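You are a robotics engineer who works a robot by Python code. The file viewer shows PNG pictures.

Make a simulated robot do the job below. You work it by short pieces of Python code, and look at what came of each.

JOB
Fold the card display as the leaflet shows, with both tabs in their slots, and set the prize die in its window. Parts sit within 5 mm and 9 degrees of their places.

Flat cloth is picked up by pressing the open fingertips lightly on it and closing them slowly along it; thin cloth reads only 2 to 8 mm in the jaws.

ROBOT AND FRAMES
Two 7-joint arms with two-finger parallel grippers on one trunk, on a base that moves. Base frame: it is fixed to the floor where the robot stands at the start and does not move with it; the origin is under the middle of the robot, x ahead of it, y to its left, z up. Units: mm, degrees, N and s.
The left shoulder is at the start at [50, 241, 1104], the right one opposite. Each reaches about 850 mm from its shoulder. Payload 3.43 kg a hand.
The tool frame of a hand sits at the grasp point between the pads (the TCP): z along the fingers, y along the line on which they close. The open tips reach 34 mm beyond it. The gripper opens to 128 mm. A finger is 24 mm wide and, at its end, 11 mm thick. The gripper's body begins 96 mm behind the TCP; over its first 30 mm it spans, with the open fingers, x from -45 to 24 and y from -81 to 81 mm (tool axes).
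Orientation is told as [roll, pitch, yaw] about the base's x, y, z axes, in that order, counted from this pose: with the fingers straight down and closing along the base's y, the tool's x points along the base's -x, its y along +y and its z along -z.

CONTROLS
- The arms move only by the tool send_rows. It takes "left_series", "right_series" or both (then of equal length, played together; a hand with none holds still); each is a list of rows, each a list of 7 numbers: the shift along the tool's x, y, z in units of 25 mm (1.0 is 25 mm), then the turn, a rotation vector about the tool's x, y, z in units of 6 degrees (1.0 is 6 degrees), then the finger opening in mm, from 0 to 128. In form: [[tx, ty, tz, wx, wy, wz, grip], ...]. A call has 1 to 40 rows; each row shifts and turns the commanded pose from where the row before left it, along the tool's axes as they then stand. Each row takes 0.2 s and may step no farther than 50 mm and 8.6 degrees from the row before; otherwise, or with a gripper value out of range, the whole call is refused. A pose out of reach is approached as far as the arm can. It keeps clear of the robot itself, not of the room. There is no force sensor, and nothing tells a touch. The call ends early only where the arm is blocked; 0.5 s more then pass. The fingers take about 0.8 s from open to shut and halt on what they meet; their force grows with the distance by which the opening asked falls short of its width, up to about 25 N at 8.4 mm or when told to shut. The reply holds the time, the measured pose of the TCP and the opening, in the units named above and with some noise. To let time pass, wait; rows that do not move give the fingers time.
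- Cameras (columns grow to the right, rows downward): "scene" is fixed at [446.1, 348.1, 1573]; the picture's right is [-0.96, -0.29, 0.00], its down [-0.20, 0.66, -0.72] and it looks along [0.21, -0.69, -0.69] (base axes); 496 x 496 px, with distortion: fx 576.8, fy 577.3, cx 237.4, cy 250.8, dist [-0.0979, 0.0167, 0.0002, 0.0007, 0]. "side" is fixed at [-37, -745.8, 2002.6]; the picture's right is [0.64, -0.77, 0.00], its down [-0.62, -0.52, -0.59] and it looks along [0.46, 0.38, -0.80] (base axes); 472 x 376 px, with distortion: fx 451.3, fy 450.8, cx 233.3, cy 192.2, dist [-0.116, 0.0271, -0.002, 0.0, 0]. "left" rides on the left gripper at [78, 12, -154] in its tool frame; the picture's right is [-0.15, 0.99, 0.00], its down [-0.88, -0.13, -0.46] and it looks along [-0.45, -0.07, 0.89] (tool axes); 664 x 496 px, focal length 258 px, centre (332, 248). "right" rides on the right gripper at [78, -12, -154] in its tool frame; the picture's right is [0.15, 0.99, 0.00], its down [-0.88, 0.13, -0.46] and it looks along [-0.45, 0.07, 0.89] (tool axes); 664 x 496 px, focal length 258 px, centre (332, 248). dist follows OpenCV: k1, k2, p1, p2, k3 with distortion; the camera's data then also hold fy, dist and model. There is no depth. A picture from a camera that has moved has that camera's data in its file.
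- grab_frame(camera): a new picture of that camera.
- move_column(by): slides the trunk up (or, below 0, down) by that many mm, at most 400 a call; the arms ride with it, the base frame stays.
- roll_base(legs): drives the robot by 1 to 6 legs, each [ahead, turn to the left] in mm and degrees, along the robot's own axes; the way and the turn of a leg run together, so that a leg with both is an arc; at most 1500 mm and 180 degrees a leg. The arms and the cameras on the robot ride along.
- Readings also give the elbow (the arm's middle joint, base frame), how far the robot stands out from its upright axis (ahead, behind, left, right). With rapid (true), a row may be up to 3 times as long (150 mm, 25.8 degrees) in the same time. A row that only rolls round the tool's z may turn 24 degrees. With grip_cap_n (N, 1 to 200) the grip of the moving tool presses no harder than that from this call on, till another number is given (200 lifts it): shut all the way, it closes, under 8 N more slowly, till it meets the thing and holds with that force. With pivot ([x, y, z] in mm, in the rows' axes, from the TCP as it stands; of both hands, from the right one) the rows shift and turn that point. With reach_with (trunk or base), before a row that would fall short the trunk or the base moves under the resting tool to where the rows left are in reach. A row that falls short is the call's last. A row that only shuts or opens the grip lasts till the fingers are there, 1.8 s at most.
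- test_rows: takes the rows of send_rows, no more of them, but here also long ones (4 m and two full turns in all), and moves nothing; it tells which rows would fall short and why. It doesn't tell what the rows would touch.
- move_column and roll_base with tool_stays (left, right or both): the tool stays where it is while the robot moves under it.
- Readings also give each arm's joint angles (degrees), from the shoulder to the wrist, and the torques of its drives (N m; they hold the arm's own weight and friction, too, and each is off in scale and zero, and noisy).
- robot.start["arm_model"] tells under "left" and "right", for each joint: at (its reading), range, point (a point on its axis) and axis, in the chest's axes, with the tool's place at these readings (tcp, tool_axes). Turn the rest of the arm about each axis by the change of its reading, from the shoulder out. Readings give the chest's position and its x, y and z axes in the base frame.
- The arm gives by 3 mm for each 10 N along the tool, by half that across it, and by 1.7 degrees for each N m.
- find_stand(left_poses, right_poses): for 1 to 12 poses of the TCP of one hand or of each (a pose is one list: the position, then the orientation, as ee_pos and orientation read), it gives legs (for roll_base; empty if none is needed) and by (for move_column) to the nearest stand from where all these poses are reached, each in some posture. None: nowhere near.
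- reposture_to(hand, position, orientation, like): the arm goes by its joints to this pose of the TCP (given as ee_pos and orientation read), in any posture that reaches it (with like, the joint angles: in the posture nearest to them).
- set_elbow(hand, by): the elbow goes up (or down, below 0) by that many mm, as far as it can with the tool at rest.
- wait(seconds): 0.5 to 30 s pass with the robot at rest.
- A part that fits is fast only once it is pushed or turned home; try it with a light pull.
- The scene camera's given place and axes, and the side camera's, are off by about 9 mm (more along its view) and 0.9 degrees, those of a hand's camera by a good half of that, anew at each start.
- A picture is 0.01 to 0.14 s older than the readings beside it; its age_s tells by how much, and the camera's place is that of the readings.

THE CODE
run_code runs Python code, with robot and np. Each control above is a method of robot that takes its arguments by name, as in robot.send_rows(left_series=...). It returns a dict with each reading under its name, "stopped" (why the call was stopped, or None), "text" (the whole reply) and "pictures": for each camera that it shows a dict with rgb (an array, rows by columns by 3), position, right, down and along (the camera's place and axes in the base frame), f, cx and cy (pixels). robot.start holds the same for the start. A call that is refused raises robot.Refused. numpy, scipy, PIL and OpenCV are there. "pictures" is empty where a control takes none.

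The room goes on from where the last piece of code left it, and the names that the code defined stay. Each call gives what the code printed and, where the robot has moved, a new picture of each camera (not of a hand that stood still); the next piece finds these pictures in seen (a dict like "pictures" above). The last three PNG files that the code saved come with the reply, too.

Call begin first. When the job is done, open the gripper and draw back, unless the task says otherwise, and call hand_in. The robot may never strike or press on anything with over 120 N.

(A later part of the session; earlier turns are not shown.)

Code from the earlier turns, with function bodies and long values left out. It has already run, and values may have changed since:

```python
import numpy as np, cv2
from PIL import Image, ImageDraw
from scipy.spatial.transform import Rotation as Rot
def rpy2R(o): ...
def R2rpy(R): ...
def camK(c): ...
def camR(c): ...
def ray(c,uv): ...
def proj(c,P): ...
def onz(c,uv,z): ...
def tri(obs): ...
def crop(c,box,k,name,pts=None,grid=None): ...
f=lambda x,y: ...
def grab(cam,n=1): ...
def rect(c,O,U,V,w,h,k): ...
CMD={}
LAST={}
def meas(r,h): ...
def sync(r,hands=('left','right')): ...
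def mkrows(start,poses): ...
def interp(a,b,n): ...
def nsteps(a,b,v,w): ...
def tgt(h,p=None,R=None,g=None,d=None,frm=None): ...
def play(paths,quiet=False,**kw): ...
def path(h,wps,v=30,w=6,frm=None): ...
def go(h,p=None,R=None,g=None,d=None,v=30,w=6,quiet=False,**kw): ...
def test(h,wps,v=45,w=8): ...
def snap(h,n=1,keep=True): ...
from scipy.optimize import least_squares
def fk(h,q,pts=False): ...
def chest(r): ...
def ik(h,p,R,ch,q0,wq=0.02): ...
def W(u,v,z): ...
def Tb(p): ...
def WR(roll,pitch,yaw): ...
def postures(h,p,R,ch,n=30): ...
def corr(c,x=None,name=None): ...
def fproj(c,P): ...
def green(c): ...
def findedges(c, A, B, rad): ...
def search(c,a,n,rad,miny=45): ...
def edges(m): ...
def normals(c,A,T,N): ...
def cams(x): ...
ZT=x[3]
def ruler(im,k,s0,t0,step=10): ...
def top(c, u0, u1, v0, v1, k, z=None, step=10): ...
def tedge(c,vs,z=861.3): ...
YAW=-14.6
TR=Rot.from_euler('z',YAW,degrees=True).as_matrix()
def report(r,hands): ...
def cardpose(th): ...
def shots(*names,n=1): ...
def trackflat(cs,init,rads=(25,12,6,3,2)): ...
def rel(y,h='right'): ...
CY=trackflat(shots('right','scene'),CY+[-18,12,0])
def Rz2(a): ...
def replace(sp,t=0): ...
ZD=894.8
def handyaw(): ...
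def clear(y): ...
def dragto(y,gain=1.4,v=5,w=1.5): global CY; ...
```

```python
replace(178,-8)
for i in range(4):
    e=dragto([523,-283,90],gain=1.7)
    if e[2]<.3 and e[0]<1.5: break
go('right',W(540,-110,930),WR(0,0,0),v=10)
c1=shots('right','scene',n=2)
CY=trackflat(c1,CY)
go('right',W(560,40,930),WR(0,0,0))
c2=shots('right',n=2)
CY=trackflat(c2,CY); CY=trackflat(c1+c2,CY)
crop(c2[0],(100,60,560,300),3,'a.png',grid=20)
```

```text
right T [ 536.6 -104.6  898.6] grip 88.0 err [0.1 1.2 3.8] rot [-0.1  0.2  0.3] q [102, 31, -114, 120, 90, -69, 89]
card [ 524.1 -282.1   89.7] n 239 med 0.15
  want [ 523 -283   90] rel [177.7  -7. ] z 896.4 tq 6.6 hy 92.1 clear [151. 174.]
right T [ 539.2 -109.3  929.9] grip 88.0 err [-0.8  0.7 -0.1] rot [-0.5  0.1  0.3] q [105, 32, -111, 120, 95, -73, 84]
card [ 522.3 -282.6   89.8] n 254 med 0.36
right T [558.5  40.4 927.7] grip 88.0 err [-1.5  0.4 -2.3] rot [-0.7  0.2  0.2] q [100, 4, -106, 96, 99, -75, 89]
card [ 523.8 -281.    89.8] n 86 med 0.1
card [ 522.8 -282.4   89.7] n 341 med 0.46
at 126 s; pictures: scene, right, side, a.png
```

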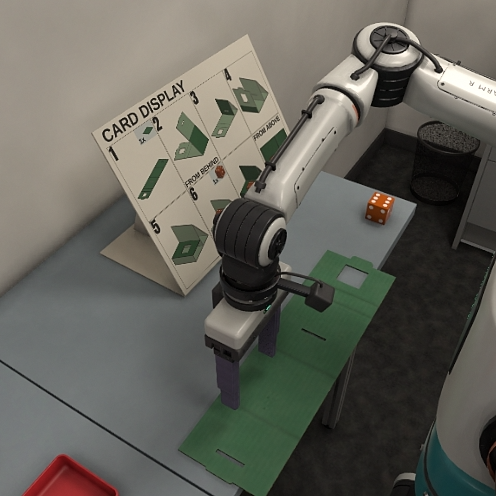

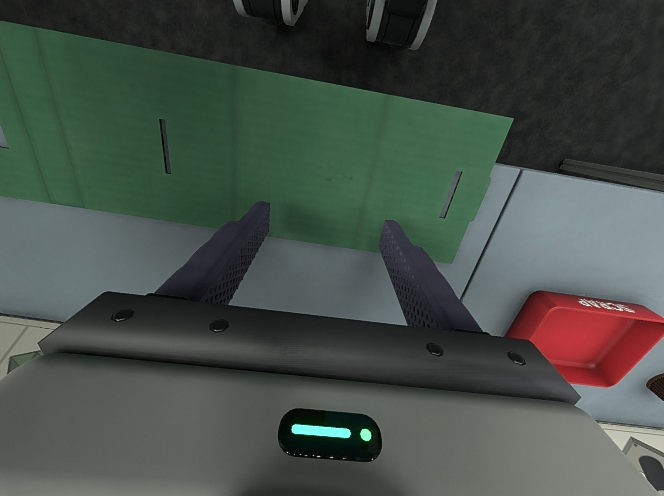

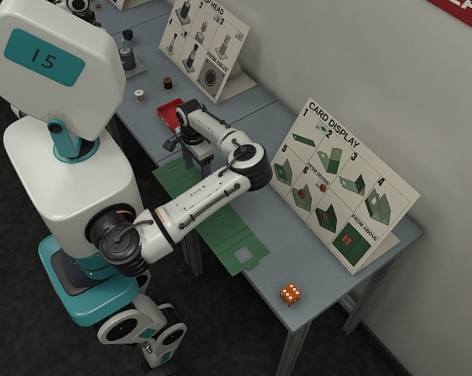

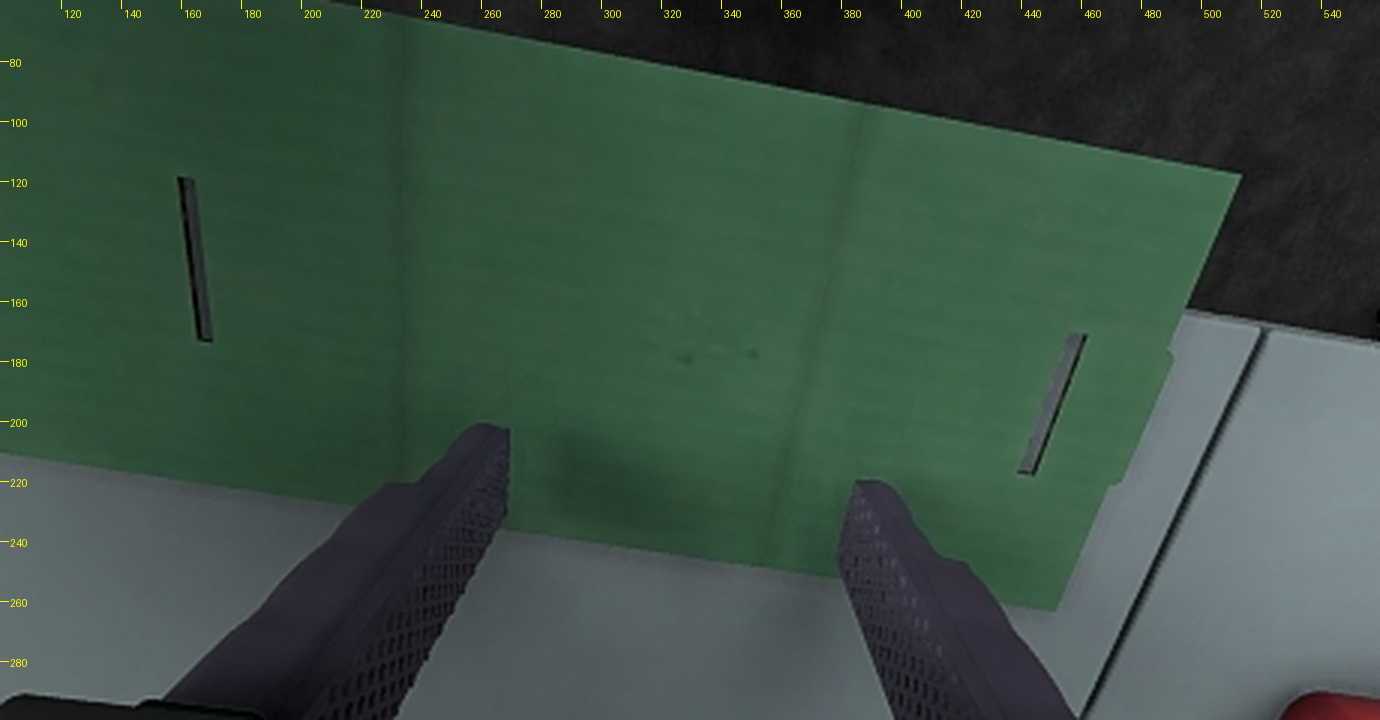

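```python
y=np.array([523.8,-281.,89.8]); Rz=Rot.from_euler('z',YAW+y[2],degrees=True).as_matrix(); O=W(y[0],y[1],ZT)
c=c2[0]
a=ruler(rect(c,O+170*Rz[:,0]-30*Rz[:,1],Rz[:,0],Rz[:,1],30,60,14),14,170,-30,2)
b=ruler(rect(c,O+410*Rz[:,0]-30*Rz[:,1],Rz[:,0],Rz[:,1],55,60,14),14,410,-30,2)
Image.fromarray(np.hstack([a,b])).save('a.png')
print(Rz.T@(c['position']-O))
# tool orientation for level hand: z along +u, roll phi
def HR(phi,yaw=0,pitch=0):
    # phi: direction of tool x in the v-z plane (0: +v, 90: up)
    p=np.radians(phi); X=np.array([0,np.cos(p),np.sin(p)]); Z=np.array([1.,0,0]); Y=np.cross(Z,X)
    return TR@Rot.from_euler('z',yaw,degrees=True).as_matrix()@Rot.from_euler('y',pitch,degrees=True).as_matrix()@np.c_[X,Y,Z]
for ru,rv,cz in [(-120,-60,1100),(-60,-60,1150),(-150,-60,1050)]:
    ch=(W(ru,rv,cz),TR)
    for p,phi in [((455,130,862),0),((455,130,862),180)]:
        print(ru,rv,cz,p,phi)
        for o in postures('left',W(*p),HR(phi),ch,12)[:6]: print('   ',o)
```

```text
[317.   41.4 222. ]
-120 -60 1100 (455, 130, 862) 0
    (array([ 48.3,  46.5, -87.3, 111.2, -43. , -69.6,  15.5]), array([100.8, 392.3, 949.1]), np.float64(32.81127783804871))
    (array([ 37.5,  45.3, -74. , 111.2, -45.7, -64.1,   9.4]), array([ 75.4, 387.8, 919.3]), np.float64(32.81127397174882))
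    (array([ 23.4,  40.5, -56.2, 111.2, -48.7, -55.5,   0.2]), array([ 38.3, 369.7, 878.1]), np.float64(32.81112217697445))
    (array([ 36.1,  45. , -72.3, 111.2, -46. , -63.4,   8.6]), array([ 72.1, 386.8, 915.5]), np.float64(32.81085658783627))
    (array([ -1.4,   8.6, -16.1, 111.2, 139. ,  25.4, 136.4]), array([-58.5, 222.2, 792.3]), np.float64(25.026029569203104))
    (array([ -2.1,   6.3, -14.3, 111.2, 141.5,  23.8, 131.8]), array([-61.9, 210.2, 790.8]), np.float64(22.47345302067947))
-120 -60 1100 (455, 130, 862) 180
    (array([ 10.4,  30.6, -38.1, 111.2, 129.7,  44.1, -12.4]), array([ -5.4, 328.2, 834.1]), np.float64(32.80632592239658))
    (array([ 19.2,  38.1, -50.7, 111.2, 130.5,  52.4,  -3.1]), array([ 25.5, 360.2, 864.7]), np.float64(32.80585974423306))
    (array([ 29.1,  43. , -63.5, 111.2, 132.4,  59.3,   4.2]), array([ 54.1, 379.3, 895.4]), np.float64(31.58593742855217))
    (array([ 49.1,  46.6, -88.3, 111.2, 137.3,  70. ,  16. ]), array([102.6, 392.5, 951.5]), np.float64(26.73236538237856))
    (array([ -3.6,  -0.8,  -9. , 111.2, -27.4, -19.6, 114.7]), array([-69.5, 173.6, 789.4]), np.float64(22.180817523209143))
    (array([  70.3,   43.5, -114.3,  111.2,  -35.7,  -79.9, -151.5]), array([ 150.6,  381.5, 1012.1]), np.float64(20.5368546871276))
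-60 -60 1150 (455, 130, 862) 0
    (array([ -8.9,  21.7, -27.3, 112.7, -68.7, -32.7,  -7.8]), array([-37.3, 287.1, 859.2]), np.float64(31.30134454359556))
    (array([ 10.5,  40.7, -55.4, 112.7, -62.9, -56.5,   7.2]), array([ 45.8, 370.8, 910.4]), np.float64(31.297821551327146))
    (array([ 34. ,  47. , -84.6, 112.7, -55.6, -72.5,  17.7]), array([118. , 394.2, 963.6]), np.float64(31.296838838597978))
    (array([-16.5,  -2.3,  -8. , 112.7, 130.3,   9.3, 134.8]), array([-79.2, 165.8, 847.5]), np.float64(20.678974853306343))
    (array([-16.7,  -3.6,  -7.2, 112.7, 135.1,   8.3, 129.1]), array([-79.9, 159.4, 848.1]), np.float64(19.44708829992385))
    (array([-16.8,  -4.5,  -6.5, 112.7, 139.8,   7.6, 123.7]), array([-80.4, 154.4, 848.6]), np.float64(18.474547196435097))
-60 -60 1150 (455, 130, 862) 180
    (array([  9.5,  40.2, -54.1, 112.7, 116.8,  55.6,   6.7]), array([ 42.2, 368.9, 908. ]), np.float64(31.2910972303723))
    (array([  60.3,   43.5, -116.6,  112.7,  -45.4,  -87.4, -149.9]), array([ 191.5,  381.6, 1024.5]), np.float64(22.134434101400757))
    (array([  48.9,   46.4, -102.6,  112.7,  -50.4,  -80.9, -155.8]), array([159. , 392.1, 996.8]), np.float64(16.21835070865569))
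    (array([-17.3, -10.7,  -2.2, 112.7,  10.2,  -5.8,  69. ]), array([-81.5, 123. , 853.3]), np.float64(12.331362930977797))
    (array([-17.4, -15. ,   0.8, 112.7,  41.4,  -7.8,  34.8]), array([-80.3, 101.3, 858.1]), np.float64(8.022284140114191))
    (array([  29. ,   46.5,  -78.5,  112.7,  -57.2,  -69.5, -164.4]), array([103.8, 392.6, 952.8]), np.float64(7.610962700452404))
-150 -60 1050 (455, 130, 862) 0
    (array([  8.9,  14.1, -20.5, 112.2, -32.3, -35.6, -45.7]), array([-34.7, 250. , 754.2]), np.float64(31.847284302282773))
    (array([ 10.1,  17.1, -23.1, 112.2, -33.9, -37.4, -41.1]), array([-29.3, 264.8, 759.3]), np.float64(31.846574370314002))
    (array([ 12.7,  22.2, -28. , 112.2, -36. , -40.8, -33.5]), array([-18.7, 289.7, 770.5]), np.float64(31.84576752554956))
    (array([ 17.3,  28.8, -35.4, 112.2, -37.7, -45.6, -24.1]), array([ -2.2, 320.5, 790.2]), np.float64(31.845177368712044))
    (array([ 25.1,  36.4, -46.8, 112.2, -38.2, -52. , -13.3]), array([ 21.9, 353.4, 822. ]), np.float64(31.844349282229345))
    (array([ 56.8,  46.9, -86.7, 112.2, -33.6, -67.8,  11.4]), array([ 90.1, 393.7, 926.7]), np.float64(31.843476846195884))
-150 -60 1050 (455, 130, 862) 180
    (array([ 20.9,  32.9, -40.9, 112.2, 141.8,  48.8, -18.5]), array([  9.6, 338.4, 805.5]), np.float64(22.16766812742088))
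    (array([  4.5,  -4. ,  -6.8, 112.2, -15.4, -27.5, 100.2]), array([-56. , 157. , 743.4]), np.float64(18.961098781696457))
    (array([  77.4,   44.5, -111.9,  112.2,  -28.2,  -75.5, -154.9]), array([126.9, 385.2, 991.8]), np.float64(17.057035222378744))
    (array([  67.1,   46.5,  -99.2,  112.2,  -31.2,  -71.7, -162. ]), array([108.4, 392.6, 958.3]), np.float64(10.018112367116004))
    (array([  4.8,  -1.4,  -8.6, 112.2, 161.4,  28.3, -74.2]), array([-54.1, 170.5, 742.9]), np.float64(2.599976593870167))
    (array([ 29.7,  39.5, -52.9, 112.2, -37.9, -55. , 171.5]), array([ 33.9, 366. , 839.2]), np.float64(0.500000023566173))
at 126 s; pictures: a.png
```

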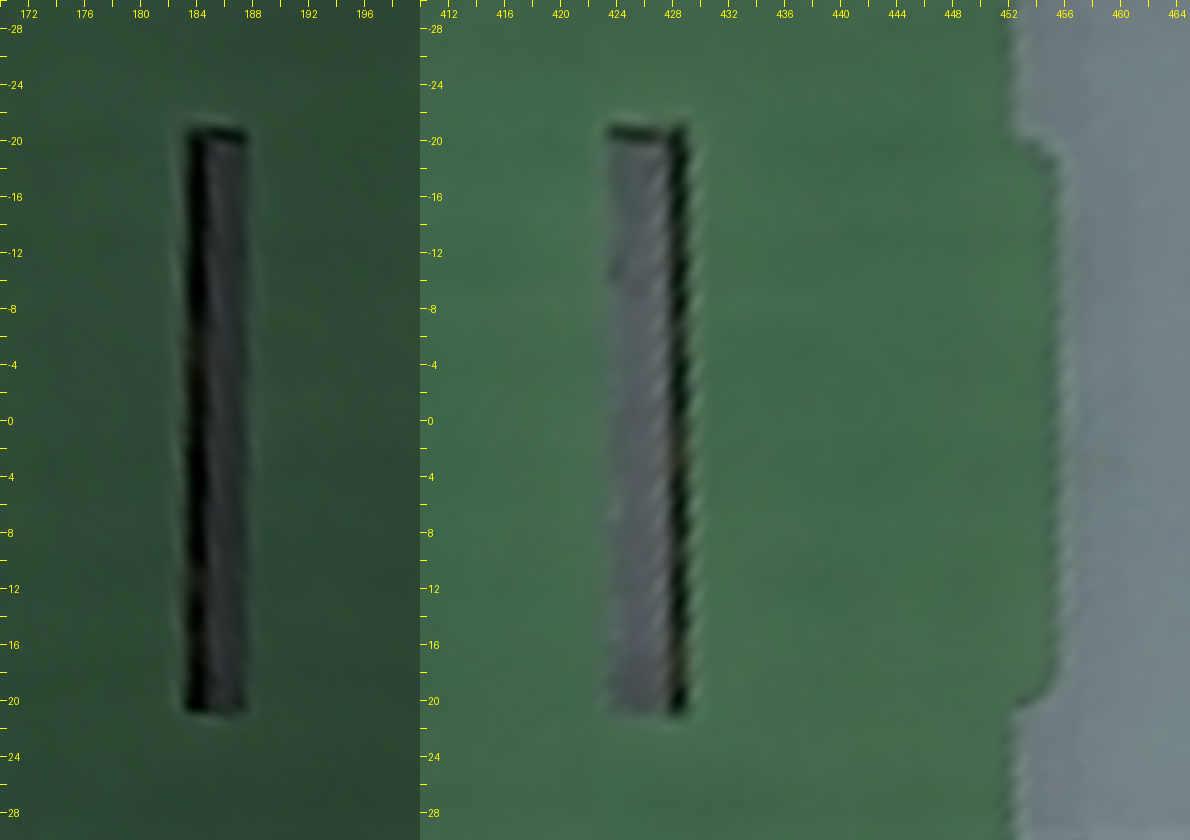

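```python
ZM=861.5   # mid-plane height, to be refined
def arc(c,al,rad): a=np.radians(al); return np.array([c[0]+rad*np.cos(a),c[1]+rad*np.sin(a)])
C3=np.array([-282+240,ZM])
def follow(h,poses,ch,q0):
    q=np.array(q0,float);out=[]
    for p,R in poses:
        q,e=ik(h,p,R,ch,q,wq=0.01); out.append(np.r_[q,e])
    return np.array(out)
ch=(W(-100,-60,1100),TR)
ps=[(W(455,*arc(C3,a,80)),HR(a+180)) for a in range(0,161,20)]
C4=arc(C3,112,114)
ps2=[(W(455,*arc(C4,a,55)),HR(a+180)) for a in range(112,293,20)]
for q0 in ([30,43,-64,111,132,59,4],[30,43,-64,111,-48,-59,170],[30,43,-64,111,-48,-59,-170]):
    print(follow('left',ps+ps2,ch,q0).round(0))
for o in postures('right',W(465,-170,ZM),HR(180,45),ch,15)[:8]: print('   ',o)
for o in postures('right',W(455,-240,ZM),HR(180,0),ch,15)[:8]: print(' s ',o)
```

```text
[[  30.   28.  -68.  109.  129.   68.   -4.    0.]
 [  35.   29.  -72.  112.  134.   73.  -26.    0.]
 [  42.   28.  -75.  114.  139.   78.  -47.    0.]
 [  48.   25.  -80.  114.  143.   83.  -67.    0.]
 [  54.   20.  -84.  112.  146.   88.  -85.    0.]
 [  59.   15.  -90.  108.  149.   92. -102.    0.]
 [  63.   10.  -95.  103.  152.   94. -117.    0.]
 [  66.    6. -101.   97.  155.   96. -131.    0.]
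 [  68.    1. -107.   92.  158.   97. -144.    0.]
 [  66.    6.  -84.  105.  157.   97. -121.    0.]
 [  71.    3.  -90.  102.  161.   98. -135.    0.]
 [  74.    1.  -95.   99.  163.   99. -150.    0.]
 [  73.   -1.  -98.   96.  163.   99. -167.    0.]
 [  77.   -2. -109.   94.  163.   99. -171.   22.]
 [  83.   -2. -125.   94.  163.   99. -171.   54.]
 [  92.   -2. -141.   97.  163.   96. -171.   84.]
 [  98.   -1. -146.  101.  163.   89. -171.  117.]
 [ 102.    2. -146.  103.  163.   81. -171.  171.]
 [ 113.    6. -146.  106.  163.   61. -171.  231.]]
[[  23.   25.  -60.  109.  -54.  -63.  171.    0.]
 [  28.   27.  -63.  112.  -48.  -68.  149.    0.]
 [  35.   26.  -68.  114.  -44.  -73.  128.    0.]
 [  41.   23.  -72.  114.  -41.  -79.  108.    0.]
 [  47.   19.  -77.  112.  -38.  -84.   89.    0.]
 [  52.   15.  -82.  108.  -36.  -88.   73.    0.]
 [  56.   11.  -88.  103.  -34.  -91.   57.    0.]
 [  59.    6.  -94.   97.  -31.  -93.   43.    0.]
 [  61.    3. -100.   92.  -29.  -94.   29.    0.]
 [  59.    5.  -78.  105.  -29.  -93.   52.    0.]
 [  64.    3.  -84.  102.  -26.  -96.   38.    0.]
 [  68.    1.  -90.   99.  -22.  -97.   25.    0.]
 [  71.   -0.  -96.   96.  -19.  -98.   11.    0.]
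 [  74.   -1. -102.   95.  -15.  -99.   -2.    0.]
 [  78.   -2. -108.   95.  -11. -100.  -15.    0.]
 [  81.   -2. -115.   96.   -7. -101.  -28.    0.]
 [  86.   -2. -121.   98.   -3. -101.  -42.    0.]
 [  91.   -2. -127.  100.    2. -102.  -55.    0.]
 [  96.   -3. -132.  104.    7. -101.  -68.    0.]]
[[  49.   32.  -90.  109.  -42.  -81. -171.    0.]
 [  80.   24. -122.  112.  -21.  -96. -171.    0.]
 [ 100.    9. -139.  114.   -1. -101. -171.    0.]
 [ 114.   -9. -146.  114.   22.  -97. -171.   19.]
 [ 128.  -22. -146.  118.   39.  -89. -171.   63.]
 [ 136.  -22. -146.  125.   34.  -81. -171.  122.]
 [ 148.  -22. -146.  130.   26.  -66. -171.  186.]
 [ 108.  -22. -144.   97. -152.   94.  -79.    0.]
 [ 101.  -22. -144.   92. -155.   96. -103.    0.]
 [ 108.   -4. -121.  105. -162.   99.  -76.    0.]
 [ 111.  -10. -125.  102. -157.   97.  -91.    0.]
 [ 113.  -16. -130.   99. -152.   95. -106.    0.]
 [ 114.  -21. -135.   96. -148.   92. -120.    0.]
 [ 112.  -22. -137.   95. -149.   93. -139.    0.]
 [ 109.  -22. -139.   95. -151.   94. -157.    0.]
 [ 109.  -22. -143.   97. -152.   93. -171.    7.]
 [ 117.  -22. -146.  107. -150.   89. -171.   52.]
 [ 126.  -22. -146.  117. -147.   84. -171.  109.]
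 [ 137.  -22. -146.  127. -148.   78. -171.  164.]]
    (array([ 40.5,  52.1, -69.8,  99.8,  63.9,  14.8, -96.1]), array([  88.5, -534.2,  948.3]), np.float64(44.18173736052839))
    (array([ 28.4,  47.8, -52.8,  99.8,  23.7,   8.2, -62.8]), array([  65.2, -520.2,  912.3]), np.float64(44.164795161216645))
    (array([ 11.6,  31.1, -23.3,  99.8, -76.4,  21.1,  20.9]), array([  22.2, -454.3,  839.5]), np.float64(44.15643602743329))
    (array([ 11.6,  31.1, -23.3,  99.8, -76.4,  21.1,  20.9]), array([  22.2, -454.5,  839.6]), np.float64(44.15525670096311))
    (array([ 22.3,  44. , -43.4,  99.8, -22.8,   8.2, -20.6]), array([  51.6, -506.6,  890.3]), np.float64(44.15343565661351))
    (array([ 22.6,  44.2, -43.9,  99.8, -20.6,   8.1, -22.6]), array([  52.3, -507.4,  891.4]), np.float64(44.152872431584285))
    (array([ 20.5,  42.5, -40.5,  99.8, -36. ,   9.2,  -8.9]), array([  47.2, -501.2,  883.1]), np.float64(44.151902178172435))
    (array([   9.9,   27.2,  -18.8,   99.8,   98.4,  -25.3, -157.1]), array([  16.6, -437.3,  828.8]), np.float64(14.933685292031726))
 s  (array([  62.8,   44.6, -107.2,  114.3,  -39. ,  -80.8,   23. ]), array([ 155.4, -505.4,  987.8]), np.float64(29.696596342432827))
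 s  (array([ 39.5,  45.6, -79.3, 114.3, -46.1, -69.3,  10.1]), array([  99.8, -508.9,  924.1]), np.float64(29.696258331419585))
 s  (array([ 50.8,  46.1, -92.8, 114.3, -43. , -74.9,  16.1]), array([ 127. , -510.8,  954.3]), np.float64(29.69592625152349))
 s  (array([ -2.6,  13.9, -22.2, 114.3, -48.7, -31. , -32.8]), array([ -45. , -368.5,  796.7]), np.float64(29.694488473755428))
 s  (array([ -1.3,  16.8, -24.6, 114.3, -50.1, -33.4, -28.9]), array([ -38.5, -382.7,  800.4]), np.float64(29.69441259566723))
 s  (array([ -5.2,   6.4, -16.2, 114.3, 137. ,  25. , 135. ]), array([ -59. , -330. ,  790.8]), np.float64(26.972692840814034))
 s  (array([  -8.6,  -15. ,   -1.5,  114.3,    2.5,  -16. , -107.5]), array([ -74.9, -220.1,  801.1]), np.float64(7.9559783480405795))
 s  (array([  44.8,   46.1,  -85.6,  114.3,  135.3,   72. , -167. ]), array([ 112.7, -510.6,  938.2]), np.float64(4.957954220926609))
at 126 s; pictures: none, as the robot has not moved
```

```python
go('right',W(560,0,1030),v=30,quiet=True)
play({'right':path('right',[tgt('right',W(590,-230,1090),WR(0,0,0),60)]),'left':path('left',[tgt('left',W(590,250,1090),WR(0,0,0),60)])})
r=LAST['r']; b=np.array(r['robot x, y, heading']); cur=Tb([b[0],b[1],0]); print(cur,b[2])
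d=np.array([-100,-110])-cur[:2]; ang=np.degrees(np.arctan2(-d[1],-d[0])); print(ang,np.linalg.norm(d))
r=robot.roll_base(legs=[[0,float(ang+YAW-b[2])],[-float(np.linalg.norm(d)),0],[0,-float(ang)]]); print(r['stopped']); sync(r); LAST['r']=r
b=np.array(r['robot x, y, heading']); print(Tb([b[0],b[1],0]),b[2],Tb(r['chest position'])); report(r,['left','right'])
```

```text
right T [ 589.3 -230.2 1090.1] grip 60.0 err [-0.7 -0.2  0.1] rot [-0.3 -0.1  0.4] q [118, 51, -98, 109, 110, -97, 58]
left T [ 589.7  250.3 1090.6] grip 60.5 err [-0.3  0.3  0.6] rot [0.2 0.3 0.5] q [103, 54, -81, 109, 104, -107, 58]
[177.6  -1.4   0. ] -14.4
21.37048894241673 298.0772291034953
None
[ -98.7 -107.     0. ] -14.6 [ -99.3 -108.5 1189.6]
left T [ 311.7  140.4 1089.5] grip 60.5 err [0. 0. 0.] rot [0. 0. 0.] q [103, 54, -80, 109, 104, -106, 58]
right T [ 310.  -339.8 1090.4] grip 60.0 err [0. 0. 0.] rot [0. 0. 0.] q [117, 51, -98, 109, 110, -97, 58]
at 134 s; pictures: scene, right, left, side
```

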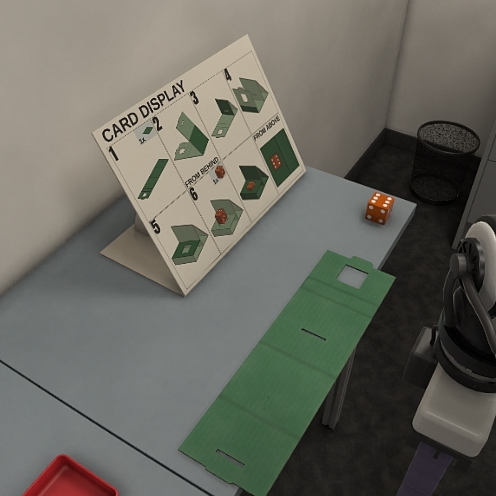

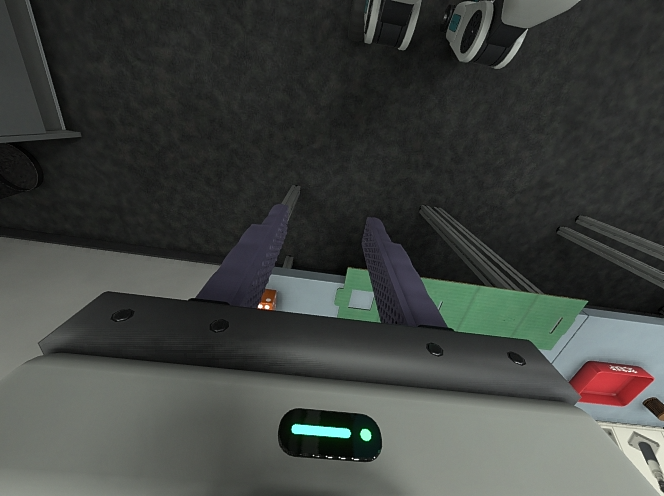

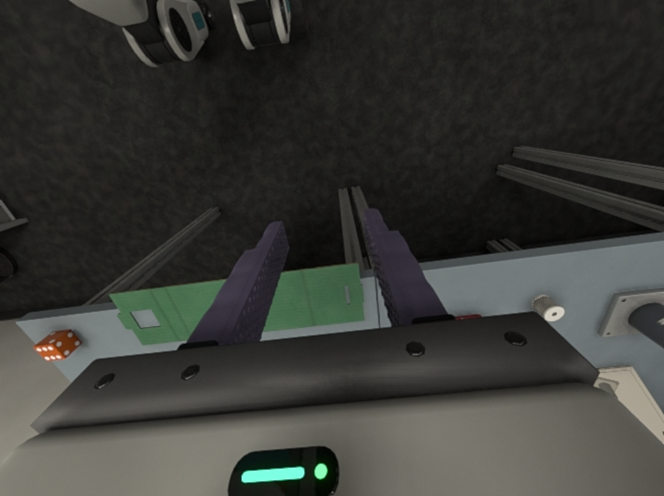

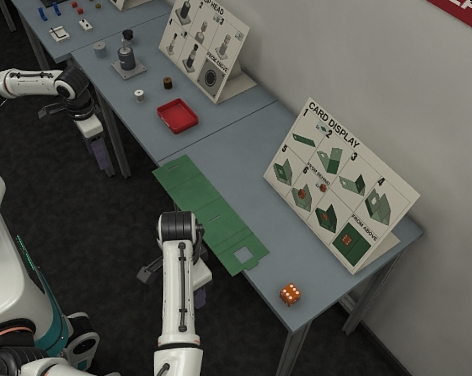

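```python
def repost(h,p,R,q0):
    ch=chest(LAST['r']); q,e=ik(h,p,R,ch,q0); print('ik',q,e)
    try:
        r=robot.reposture_to(hand=h,position=np.array(p).tolist(),orientation=R2rpy(R).tolist(),like=q.tolist())
    except robot.Refused as ex:
        print('refused',ex); return
    LAST['r']=r; sync(r,[h]); report(r,[h]); print('miss',Tb(CMD[h][0]-p)); return r
repost('left',W(390,90,1080),HR(270),[50,35,-70,115,-45,-70,80])
repost('right',W(390,-330,1080),HR(180),[50,35,-70,115,-45,-70,10])
r=robot.move_column(by=-80); LAST['r']=r; sync(r); report(r,['left','right']); print(Tb(r['chest position']))
```

```text
ik [ 41.3  56.5 -68.5 142.5 -30.5 -79.2  82.9] 0.006301119458241352
code30:9: UserWarning: Gimbal lock detected. Setting third angle to zero since it is not possible to uniquely determine all angles.
  repost('left',W(390,90,1080),HR(270),[50,35,-70,115,-45,-70,80])
left T [ 389.3   92.5 1080.4] grip 60.5 err [0. 0. 0.] rot [0. 0. 0.] q [70, 58, -98, 142, -27, -87, 96]
miss [-0.7  2.5  0.4]
ik [ 46.1  63.  -72.6 142.9 -28.9 -76.3  -1.5] 0.007685943500514681
right T [ 391.3 -330.4 1079.9] grip 60.0 err [0. 0. 0.] rot [0. 0. 0.] q [43, 63, -70, 143, -29, -76, -3]
miss [ 1.3 -0.4 -0.1]
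left T [ 389.7   89.6 1000.3] grip 60.5 err [0. 0. 0.] rot [0. 0. 0.] q [69, 58, -97, 142, -27, -87, 96]
right T [ 389.4 -331.  1001.1] grip 60.0 err [0. 0. 0.] rot [0. 0. 0.] q [44, 63, -70, 143, -30, -76, -2]
[-100.1 -105.5 1108.9]
at 143 s; pictures: scene, right, left, side
```

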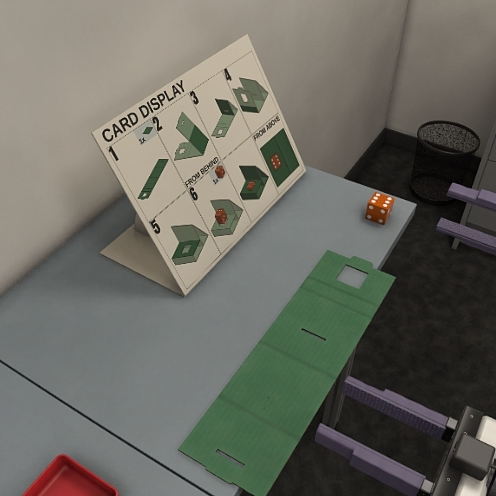

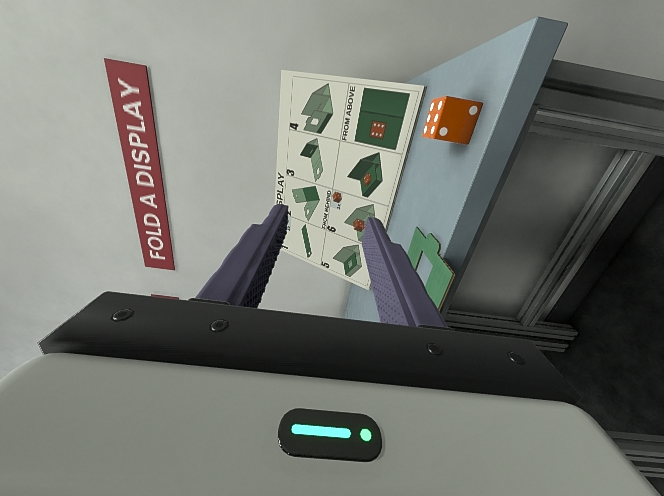

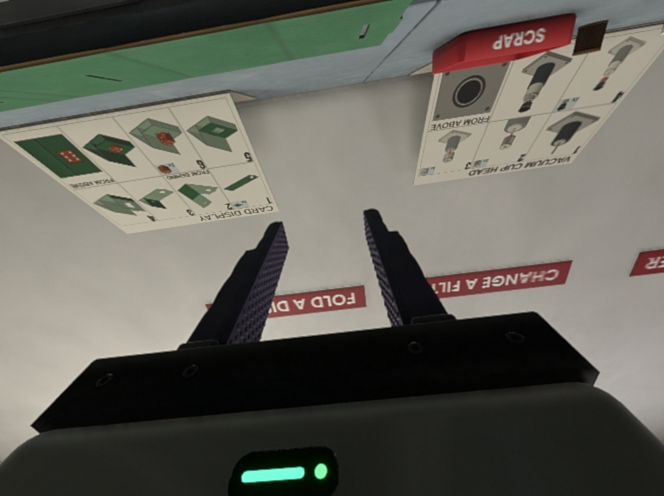

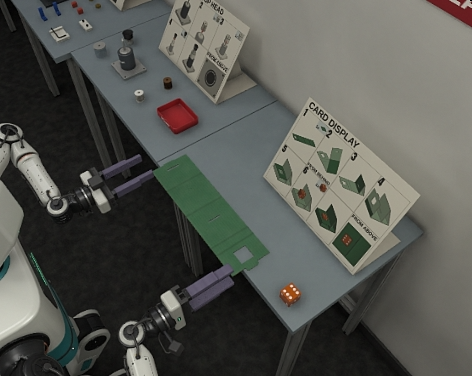

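```python
pre=tgt('left',W(405,38,ZM),HR(180),30)
wps=[tgt('left',W(400,60,900),HR(230),30),pre]+[[W(455,*arc(C3,a,80)),HR(a+180),0.] for a in range(0,161,8)]
print(test('left',wps))
print(test('right',[tgt('right',W(400,-270,880),HR(180,20),30)]))
```

```text
every row is in reach
every row is in reach
at 143 s; pictures: scene, side
```

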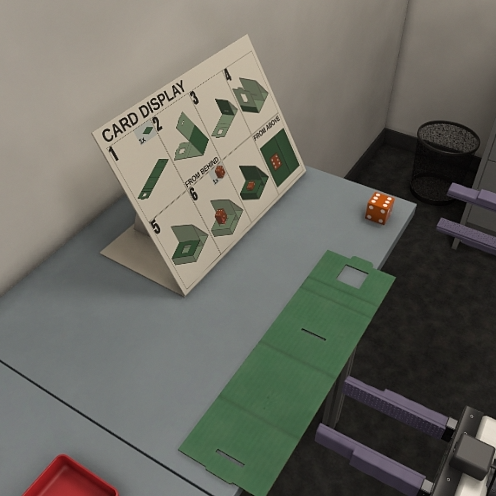

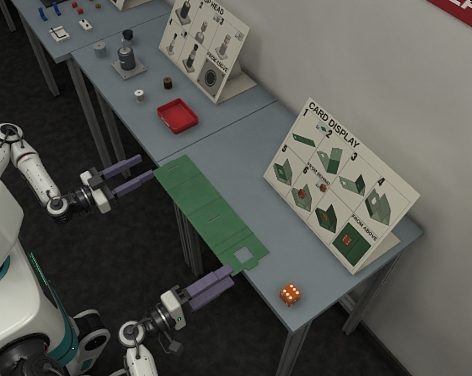

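```python
play({'left':path('left',wps[:2]),'right':path('right',[tgt('right',W(415,-310,915),HR(180,35),60)])})
def rot90(c,k): return np.ascontiguousarray(np.rot90(c['rgb'],k))
cs=shots('left','right','scene',n=2)
CY=trackflat(cs[2:],CY)
def cardpts(CY,zt):
    P=[]
    for s_ in (0,77.6,105.6,240,354,452.5):
        for t in (65,-65): P.append(W(*(CY[:2]+Rz2(CY[2])@[s_,t]),zt))
    return np.array(P)
crop(cs[0],(230,60,420,330),5,'a.png',pts=fproj(cs[0],np.r_[cardpts(CY,864),cardpts(CY,861)]),grid=20)
```

```text
left T [406.   37.9 860.2] grip 30.2 err [ 1.  -0.1 -1.3] rot [-0.  -0.2 -0.1] q [9, 33, -52, 119, -59, -58, 172]
right T [ 414.8 -309.   913.7] grip 60.0 err [-0.2  1.  -1.3] rot [-0.   0.4  0.2] q [34, 72, -66, 118, -86, -22, 59]
card [ 523.4 -282.4   89.7] n 142 med 0.1
at 146 s; pictures: scene, right, left, side, a.png
```

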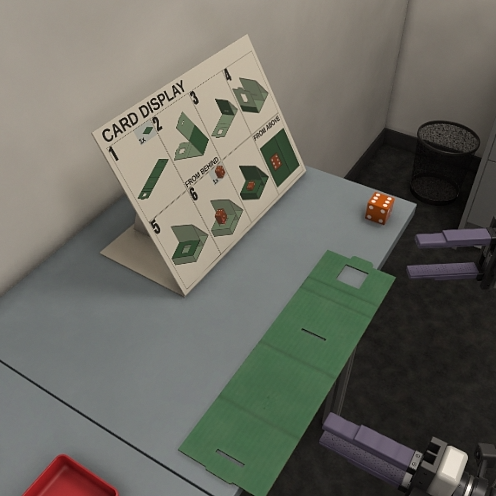

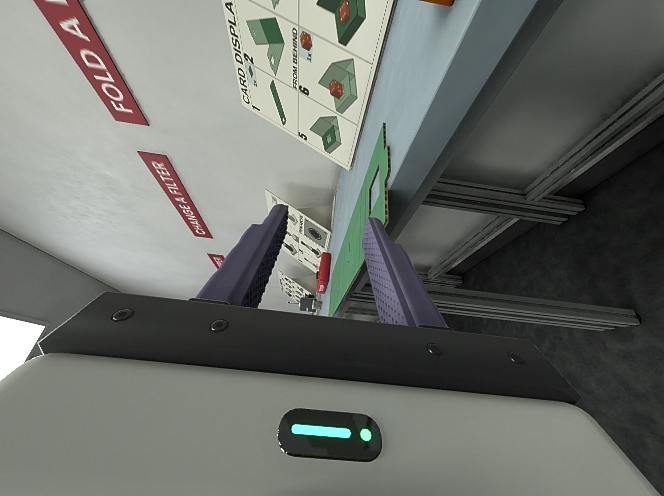

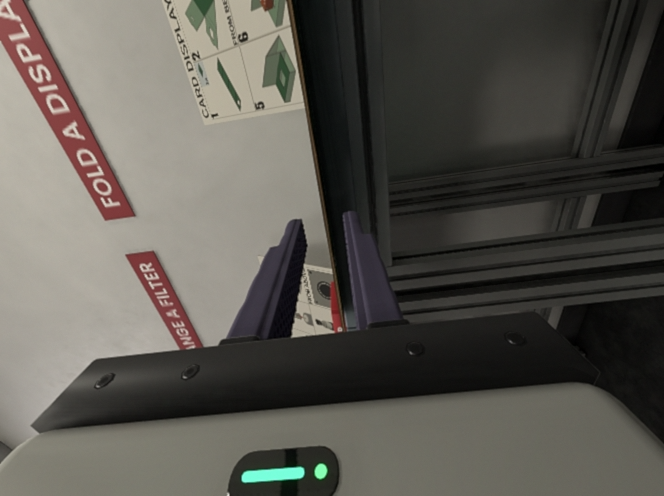

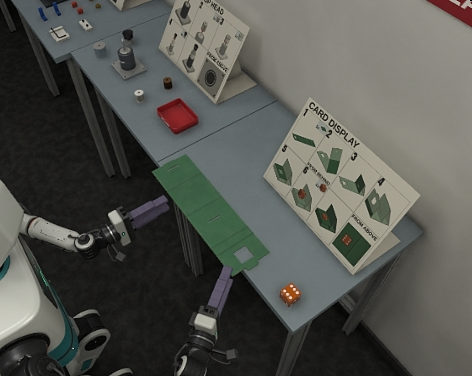

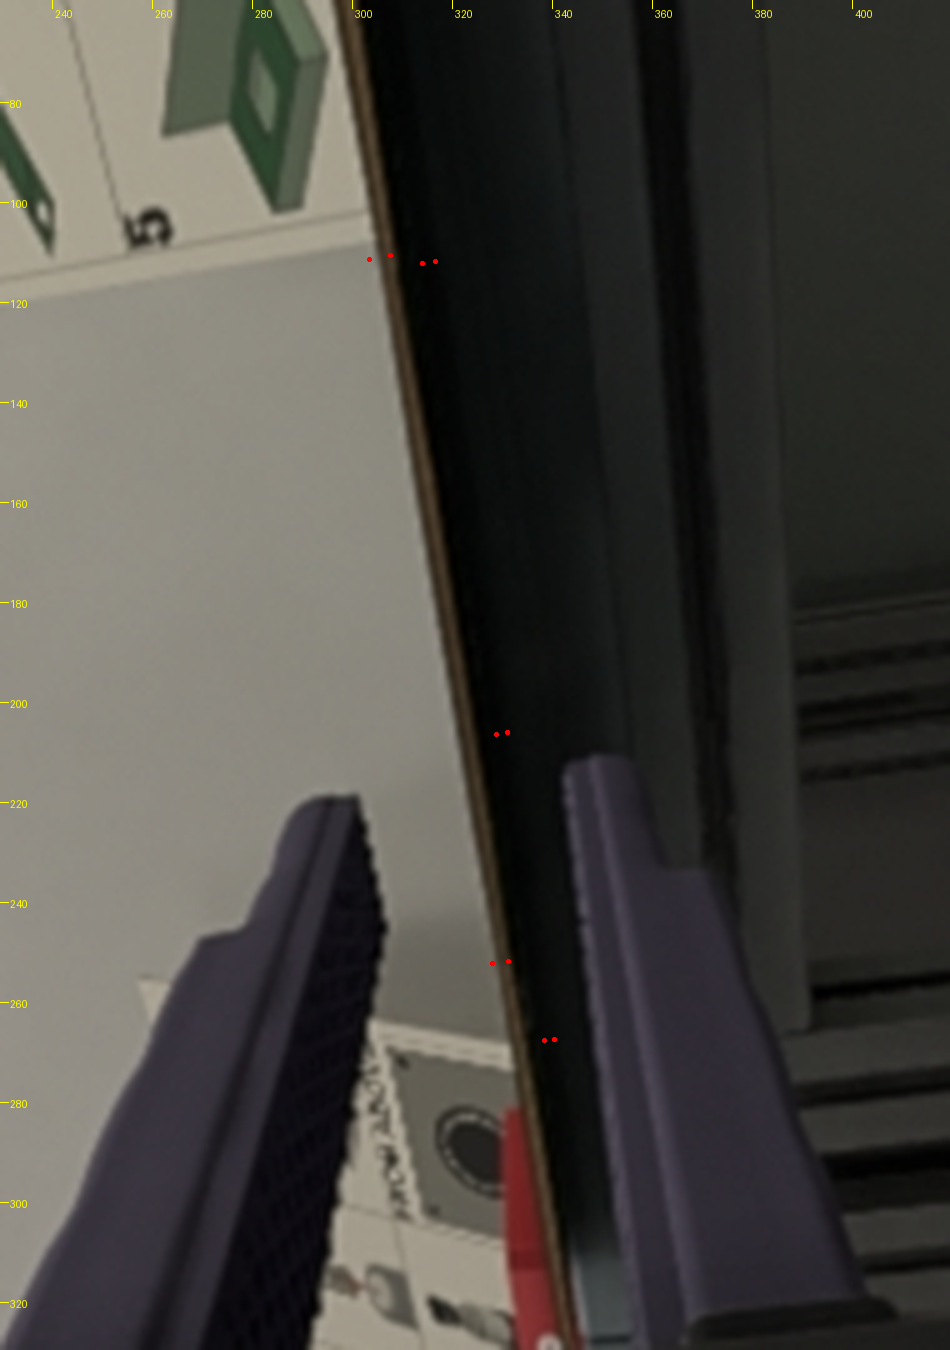

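```python
def servo(h,p,R=None,n=3,tol=.5,quiet=False):
    # free-air fine placing: shifts the command until the measured pose is p
    p=np.array(p,float)
    for i in range(n):
        m,Q=meas(LAST['r'],h); e=p-m
        dR=np.eye(3) if R is None else R@Q.T
        if np.linalg.norm(e)<tol and np.degrees(Rot.from_matrix(dR).magnitude())<.3: break
        go(h,CMD[h][0]+.8*e,Rot.from_rotvec(.8*Rot.from_matrix(dR).as_rotvec()).as_matrix()@CMD[h][1],quiet=True)
    m,Q=meas(LAST['r'],h)
    if not quiet: print('servo',h,Tb(m),'cmd',Tb(CMD[h][0]))
def grip(h,g,**kw):
    r=go(h,g=g,quiet=True,**kw); r=robot.wait(seconds=.5); LAST['r']=r; report(r,[h]); return r
C3=np.array([-282.4+240,ZM])
go('left',W(454,*arc(C3,0,80)),HR(180),v=12)
servo('left',W(454,*arc(C3,0,80)))
grip('left',0,grip_cap_n=20)
print(LAST['r']['left_joint torques'])
def fold(h,c,rad,a0,a1,u,off=180,step=4,g=None,**kw):
    n=max(1,int(np.ceil(abs(a1-a0)/step)))
    ps=[[W(u,*arc(c,a,rad)),HR(a+off),CMD[h][2] if g is None else g] for a in np.linspace(a0,a1,n+1)[1:]]
    r=play({h:ps},**kw); print('  tq',r[h+'_joint torques']); return r
fold('left',C3,80,0,40,454)
```

```text
left T [455.2  38.2 862. ] grip 30.2 err [1.2 0.6 0.5] rot [ 0.1 -0.3 -0. ] q [10, 26, -43, 111, -56, -49, 168]
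servo left [453.3  36.3 861.6] cmd [451.9  36.6 861.7]
left T [453.4  36.4 861.5] grip 2.0 err [ 1.5 -0.2 -0.2] rot [ 0.2 -0.  -0.1] q [6, 22, -39, 112, -57, -45, 164]
[6.39, 0.67, 2.35, 7.6, -0.83, 0.35, 0.16]
left T [455.2  17.8 913.2] grip 1.8 err [ 1.2 -1.1  0.3] rot [-0.4 -0.1  0. ] q [16, 25, -46, 117, -48, -57, 119]
  tq [6.75, 0.65, 2.52, 6.45, -0.85, 0.37, -0.12]
at 153 s; pictures: scene, left, side
```

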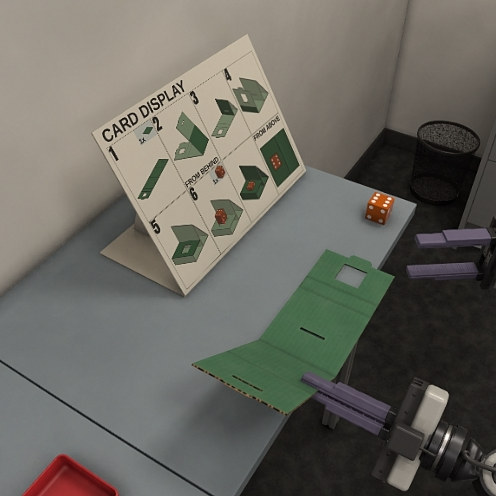

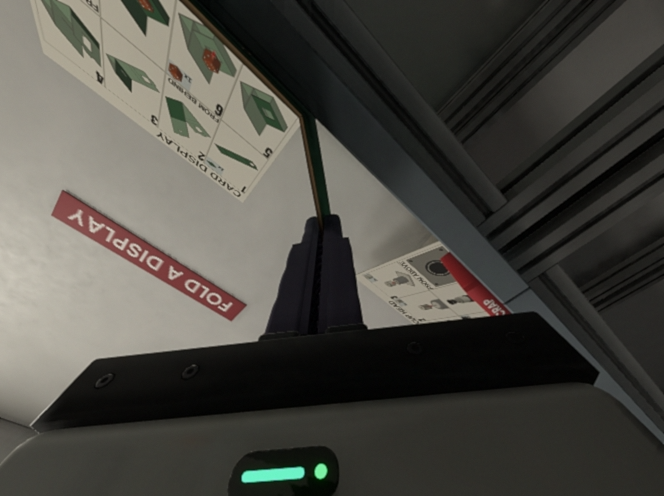

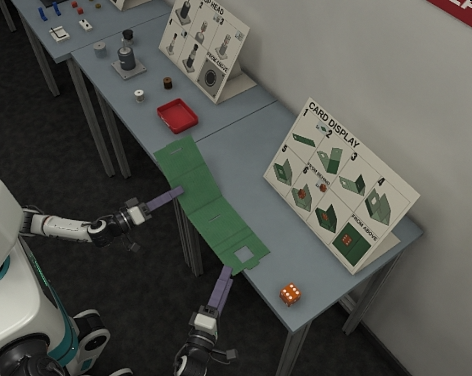

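```python
fold('left',C3,80,40,120,454)
c0=shots('left','scene','right')
for g in (15,30,50,70):
    go('left',g=g,quiet=True)
r=robot.wait(seconds=1)
c1=shots('left','scene','right')
Image.fromarray(np.hstack([c0[0]['rgb'],c0[1]['rgb']])).save('a.png')
Image.fromarray(c1[2]['rgb']).save('b.png')
```

```text
left T [455.2 -83.4 929.9] grip 1.8 err [ 1.2 -1.  -0.9] rot [ 0.1 -0.2  0.2] q [38, 16, -70, 109, -45, -78, 46]
  tq [9.32, -0.66, 3.93, 5.67, -0.83, 0.3, 0.01]
at 162 s; pictures: scene, left, side, a.png, b.png
```

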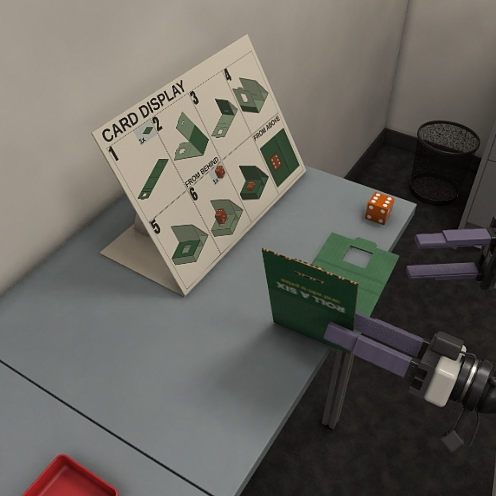

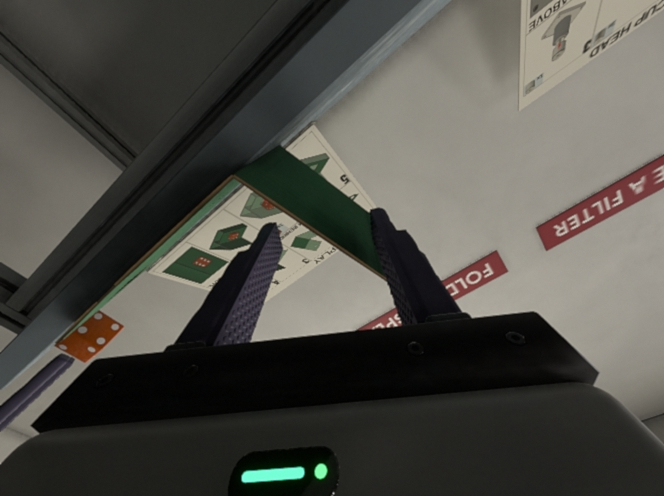

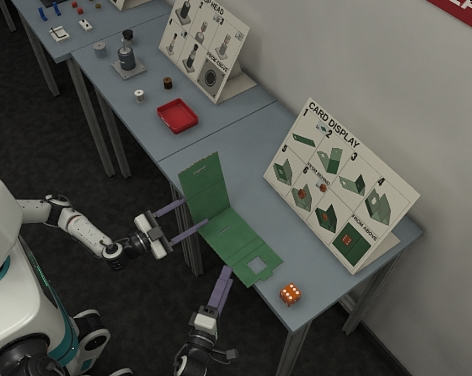

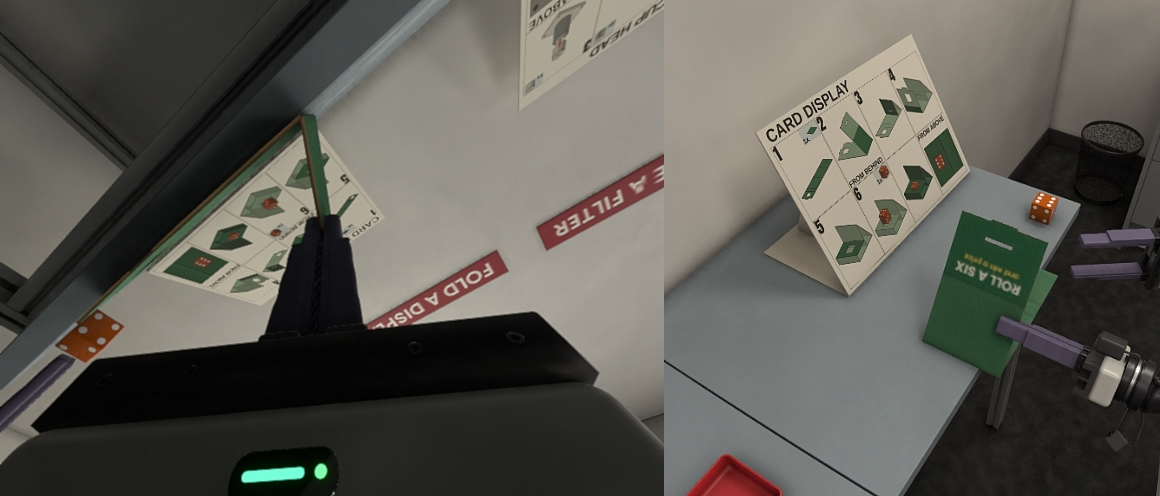

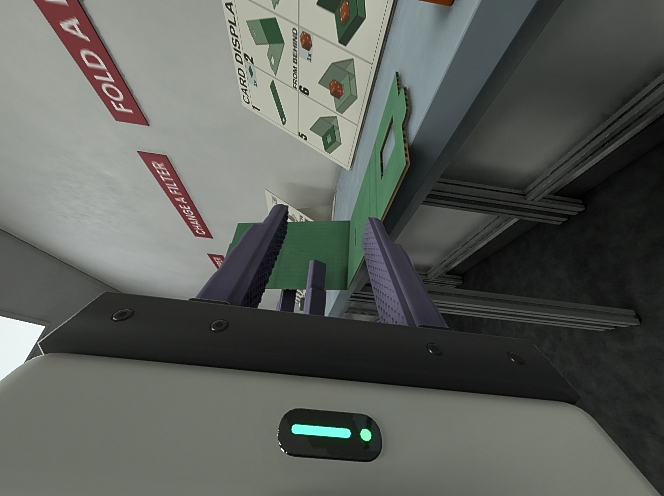

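```python
lib5=r'''
# state: u (centre line), v3 (crease c3), yaw (deg, 0 = along +v), a1,a2,a3,a4 fold angles
def chain(st):
    a1,a2,a3,a4=st[3:7]; d=lambda a:np.array([np.cos(np.radians(a)),np.sin(np.radians(a))])
    c3=np.zeros(2);c2=np.array([-134.4,0]);c1=c2-28*d(-a2);s0=c1-77.6*d(-a2-a1);c4=114*d(a3);e=c4+98.5*d(a3+a4)
    # panels: origin point, its s, direction
    return {'shelf':(c1,77.6,d(-a2-a1)),'front':(c2,105.6,d(-a2)),'base':(c3,240,d(0)),'back':(c3,240,d(a3)),'face':(c4,354,d(a3+a4))}
def cp(st,pan,s,t,n=0):
    o,s0,d=chain(st)[pan]; s=np.atleast_1d(s).astype(float);t=np.broadcast_to(t,s.shape)
    q=o+(s-s0)[:,None]*d+np.broadcast_to(n,s.shape)[:,None]*np.array([-d[1],d[0]])
    xy=np.c_[-t,q[:,0]]@Rz2(st[2]).T+st[:2]
    return np.c_[xy,ZM+q[:,1]+(st[7] if len(st)>7 else 0)]@TR.T
PAN={'shelf':(0,77.6),'front':(77.6,105.6),'base':(105.6,240),'back':(240,354),'face':(354,452.5)}
def polys(st):
    out=[]
    for p,(a,b) in PAN.items(): out.append(cp(st,p,[a,b,b,a,a],np.array([65,65,-65,-65,65])))
    for p,a,b,w,n in (('shelf',16.2,59.3,21.5,-1.5),('base',183.2,187.7,21,1.5),('face',423.3,429.1,21,-1.5),('shelf',-11.2,0,20,0),('face',452.5,455.5,20,0)):
        out.append(cp(st,p,[a,b,b,a,a],np.array([w,w,-w,-w,w]),n))
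    return out
def overlay(c,st,box,k,name=None,grid=20):
    I=crop(c,box,k,'_t.tmp.jpg',grid=grid);D=ImageDraw.Draw(I)
    for P in polys(st):
        Q=np.concatenate([np.linspace(P[i],P[i+1],max(2,int(np.linalg.norm(P[i+1]-P[i])/5))) for i in range(len(P)-1)])
        for q in (fproj(c,Q)-box[:2]+.5)*k: D.ellipse([q[0]-1,q[1]-1,q[0]+1,q[1]+1],fill=(255,0,255))
    if name: I.save(name)
    return np.array(I)
def prof(c,u,v0,v1,z0,z1,k,st=None,gain=1.5):
    im=rect(c,W(u,v1,z1),-TR[:,1],np.array([0,0,-1.]),v1-v0,z1-z0,k)
    im=(255*(im/255.)**(1/gain)).astype(np.uint8)
    I=Image.fromarray(im);D=ImageDraw.Draw(I)
    for v in range(int(np.ceil(v0/10))*10,int(v1),10):
        X=(v1-v)*k;D.line([X,0,X,6],fill=(255,255,0))
        if v%20==0:D.text((X-8,8),str(v),fill=(255,255,0))
    for z in range(int(np.ceil(z0/10))*10,int(z1),10):
        Y=(z1-z)*k;D.line([0,Y,6,Y],fill=(255,255,0))
        if z%20==0:D.text((8,Y-5),str(z),fill=(255,255,0))
    if st is not None:
        for p,(a,b) in PAN.items():
            for q in Tb(cp(st,p,np.linspace(a,b,int((b-a)/7)),65)):
                X,Y=(v1-q[1])*k,(z1-q[2])*k;D.ellipse([X-1,Y-1,X+1,Y+1],fill=(255,0,255))
    return np.array(I)
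def fitpts(obs,st,free):
    st=np.array(st,float)
    def res(y):
        s=st.copy();s[free]=y
        return np.concatenate([fproj(c,cp(s,p,[a],t))[0]-uv for c,p,a,t,uv in obs])
    r=least_squares(res,st[free]); st[free]=r.x; print('fit',st,np.abs(r.fun).max().round(1)); return st
def fitsil(cs,st,free,rads=(6,3,2),verbose=True):
    # silhouette edges green/non-green, plus nothing else
    st=np.array(st,float); E=[]
    for p,(a,b) in PAN.items():
        ss=np.linspace(a+3,b-3,max(3,int((b-a)/6)))
        for sg in (1,-1): E.append((p,ss,np.full(len(ss),65.*sg),0,sg))
    tt=np.r_[np.linspace(-60,-26,6),np.linspace(26,60,6)];ta=np.linspace(-60,60,14);tw=np.linspace(-16,16,5)
    E+=[('shelf',0*tt,tt,-1,0),('face',0*tt+452.5,tt,1,0),('back',0*ta+354,ta,1,0),('back',0*ta+240,ta,-1,0),('front',0*ta+105.6,ta,1,0),('front',0*ta+77.6,ta,-1,0)]
    def pts(s,ds=0,dt=0,al=0):
        return np.concatenate([cp(s,p,ss+ds*ns+al*abs(nt),t+ds*nt+al*abs(ns),NN[i]) for i,(p,ss,t,ns,nt) in enumerate(E)])
    for rad in rads:
        obs=[];NS=[]
        for c in cs:
            NN=[]
            for p,ss,t,ns,nt in E:
                a=cp(st,p,ss[:1],t[:1]);nn=cp(st,p,ss[:1],t[:1],1)-a; NN.append(1.5*np.sign((nn*(c['position']-a)).sum()))
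            A=pts(st);a,n=normals(c,A,pts(st,al=1)-A,pts(st,ds=1)-A);d=search(c,a,n,rad,miny=12);ok=~np.isnan(d)
            obs.append((ok,(a+n*np.nan_to_num(d)[:,None])[ok],n[ok]));NS.append(NN)
        def res(y):
            nonlocal NN
            s=st.copy();s[free]=y;out=[]
            for c,(ok,m,n),N_ in zip(cs,obs,NS):
                NN=N_;out.append(((fproj(c,pts(s)[ok])-m)*n).sum(1))
            return np.r_[np.concatenate(out),.02*(y-st[free])]
        r=least_squares(res,st[free],loss='cauchy',f_scale=max(.5,rad/3));st[free]=r.x
    if verbose: print('sil',st,'n',len(r.fun),'med',np.median(np.abs(r.fun)).round(2))
    return st
'''
open('lib5.py','w').write(lib5); exec(lib5)
l,s_,r_=c1
ST=fitpts([(s_,'face',452.5,-65,(261,248)),(s_,'face',452.5,65,(357,280)),(s_,'back',240,-65,(273,323)),(s_,'shelf',0,-65,(332,233)),(s_,'shelf',0,65,(399,259))],[523,-90,0,0,0,80,0],[0,1,2,5])
ST=fitsil([s_],ST,[0,1,2,5,6])
overlay(s_,ST,(230,200,430,380),5,'a.png')
Image.fromarray(prof(l,ST[0]-65,-360,20,840,1000,3,ST)).save('b.png')
```

```text
fit [525.8 -89.5   2.2   0.    0.   76.2   0. ] 2.4
sil [525.3 -94.6   2.8   0.    0.   73.9   0.9] n 96 med 0.1
at 162 s; pictures: a.png, b.png
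```

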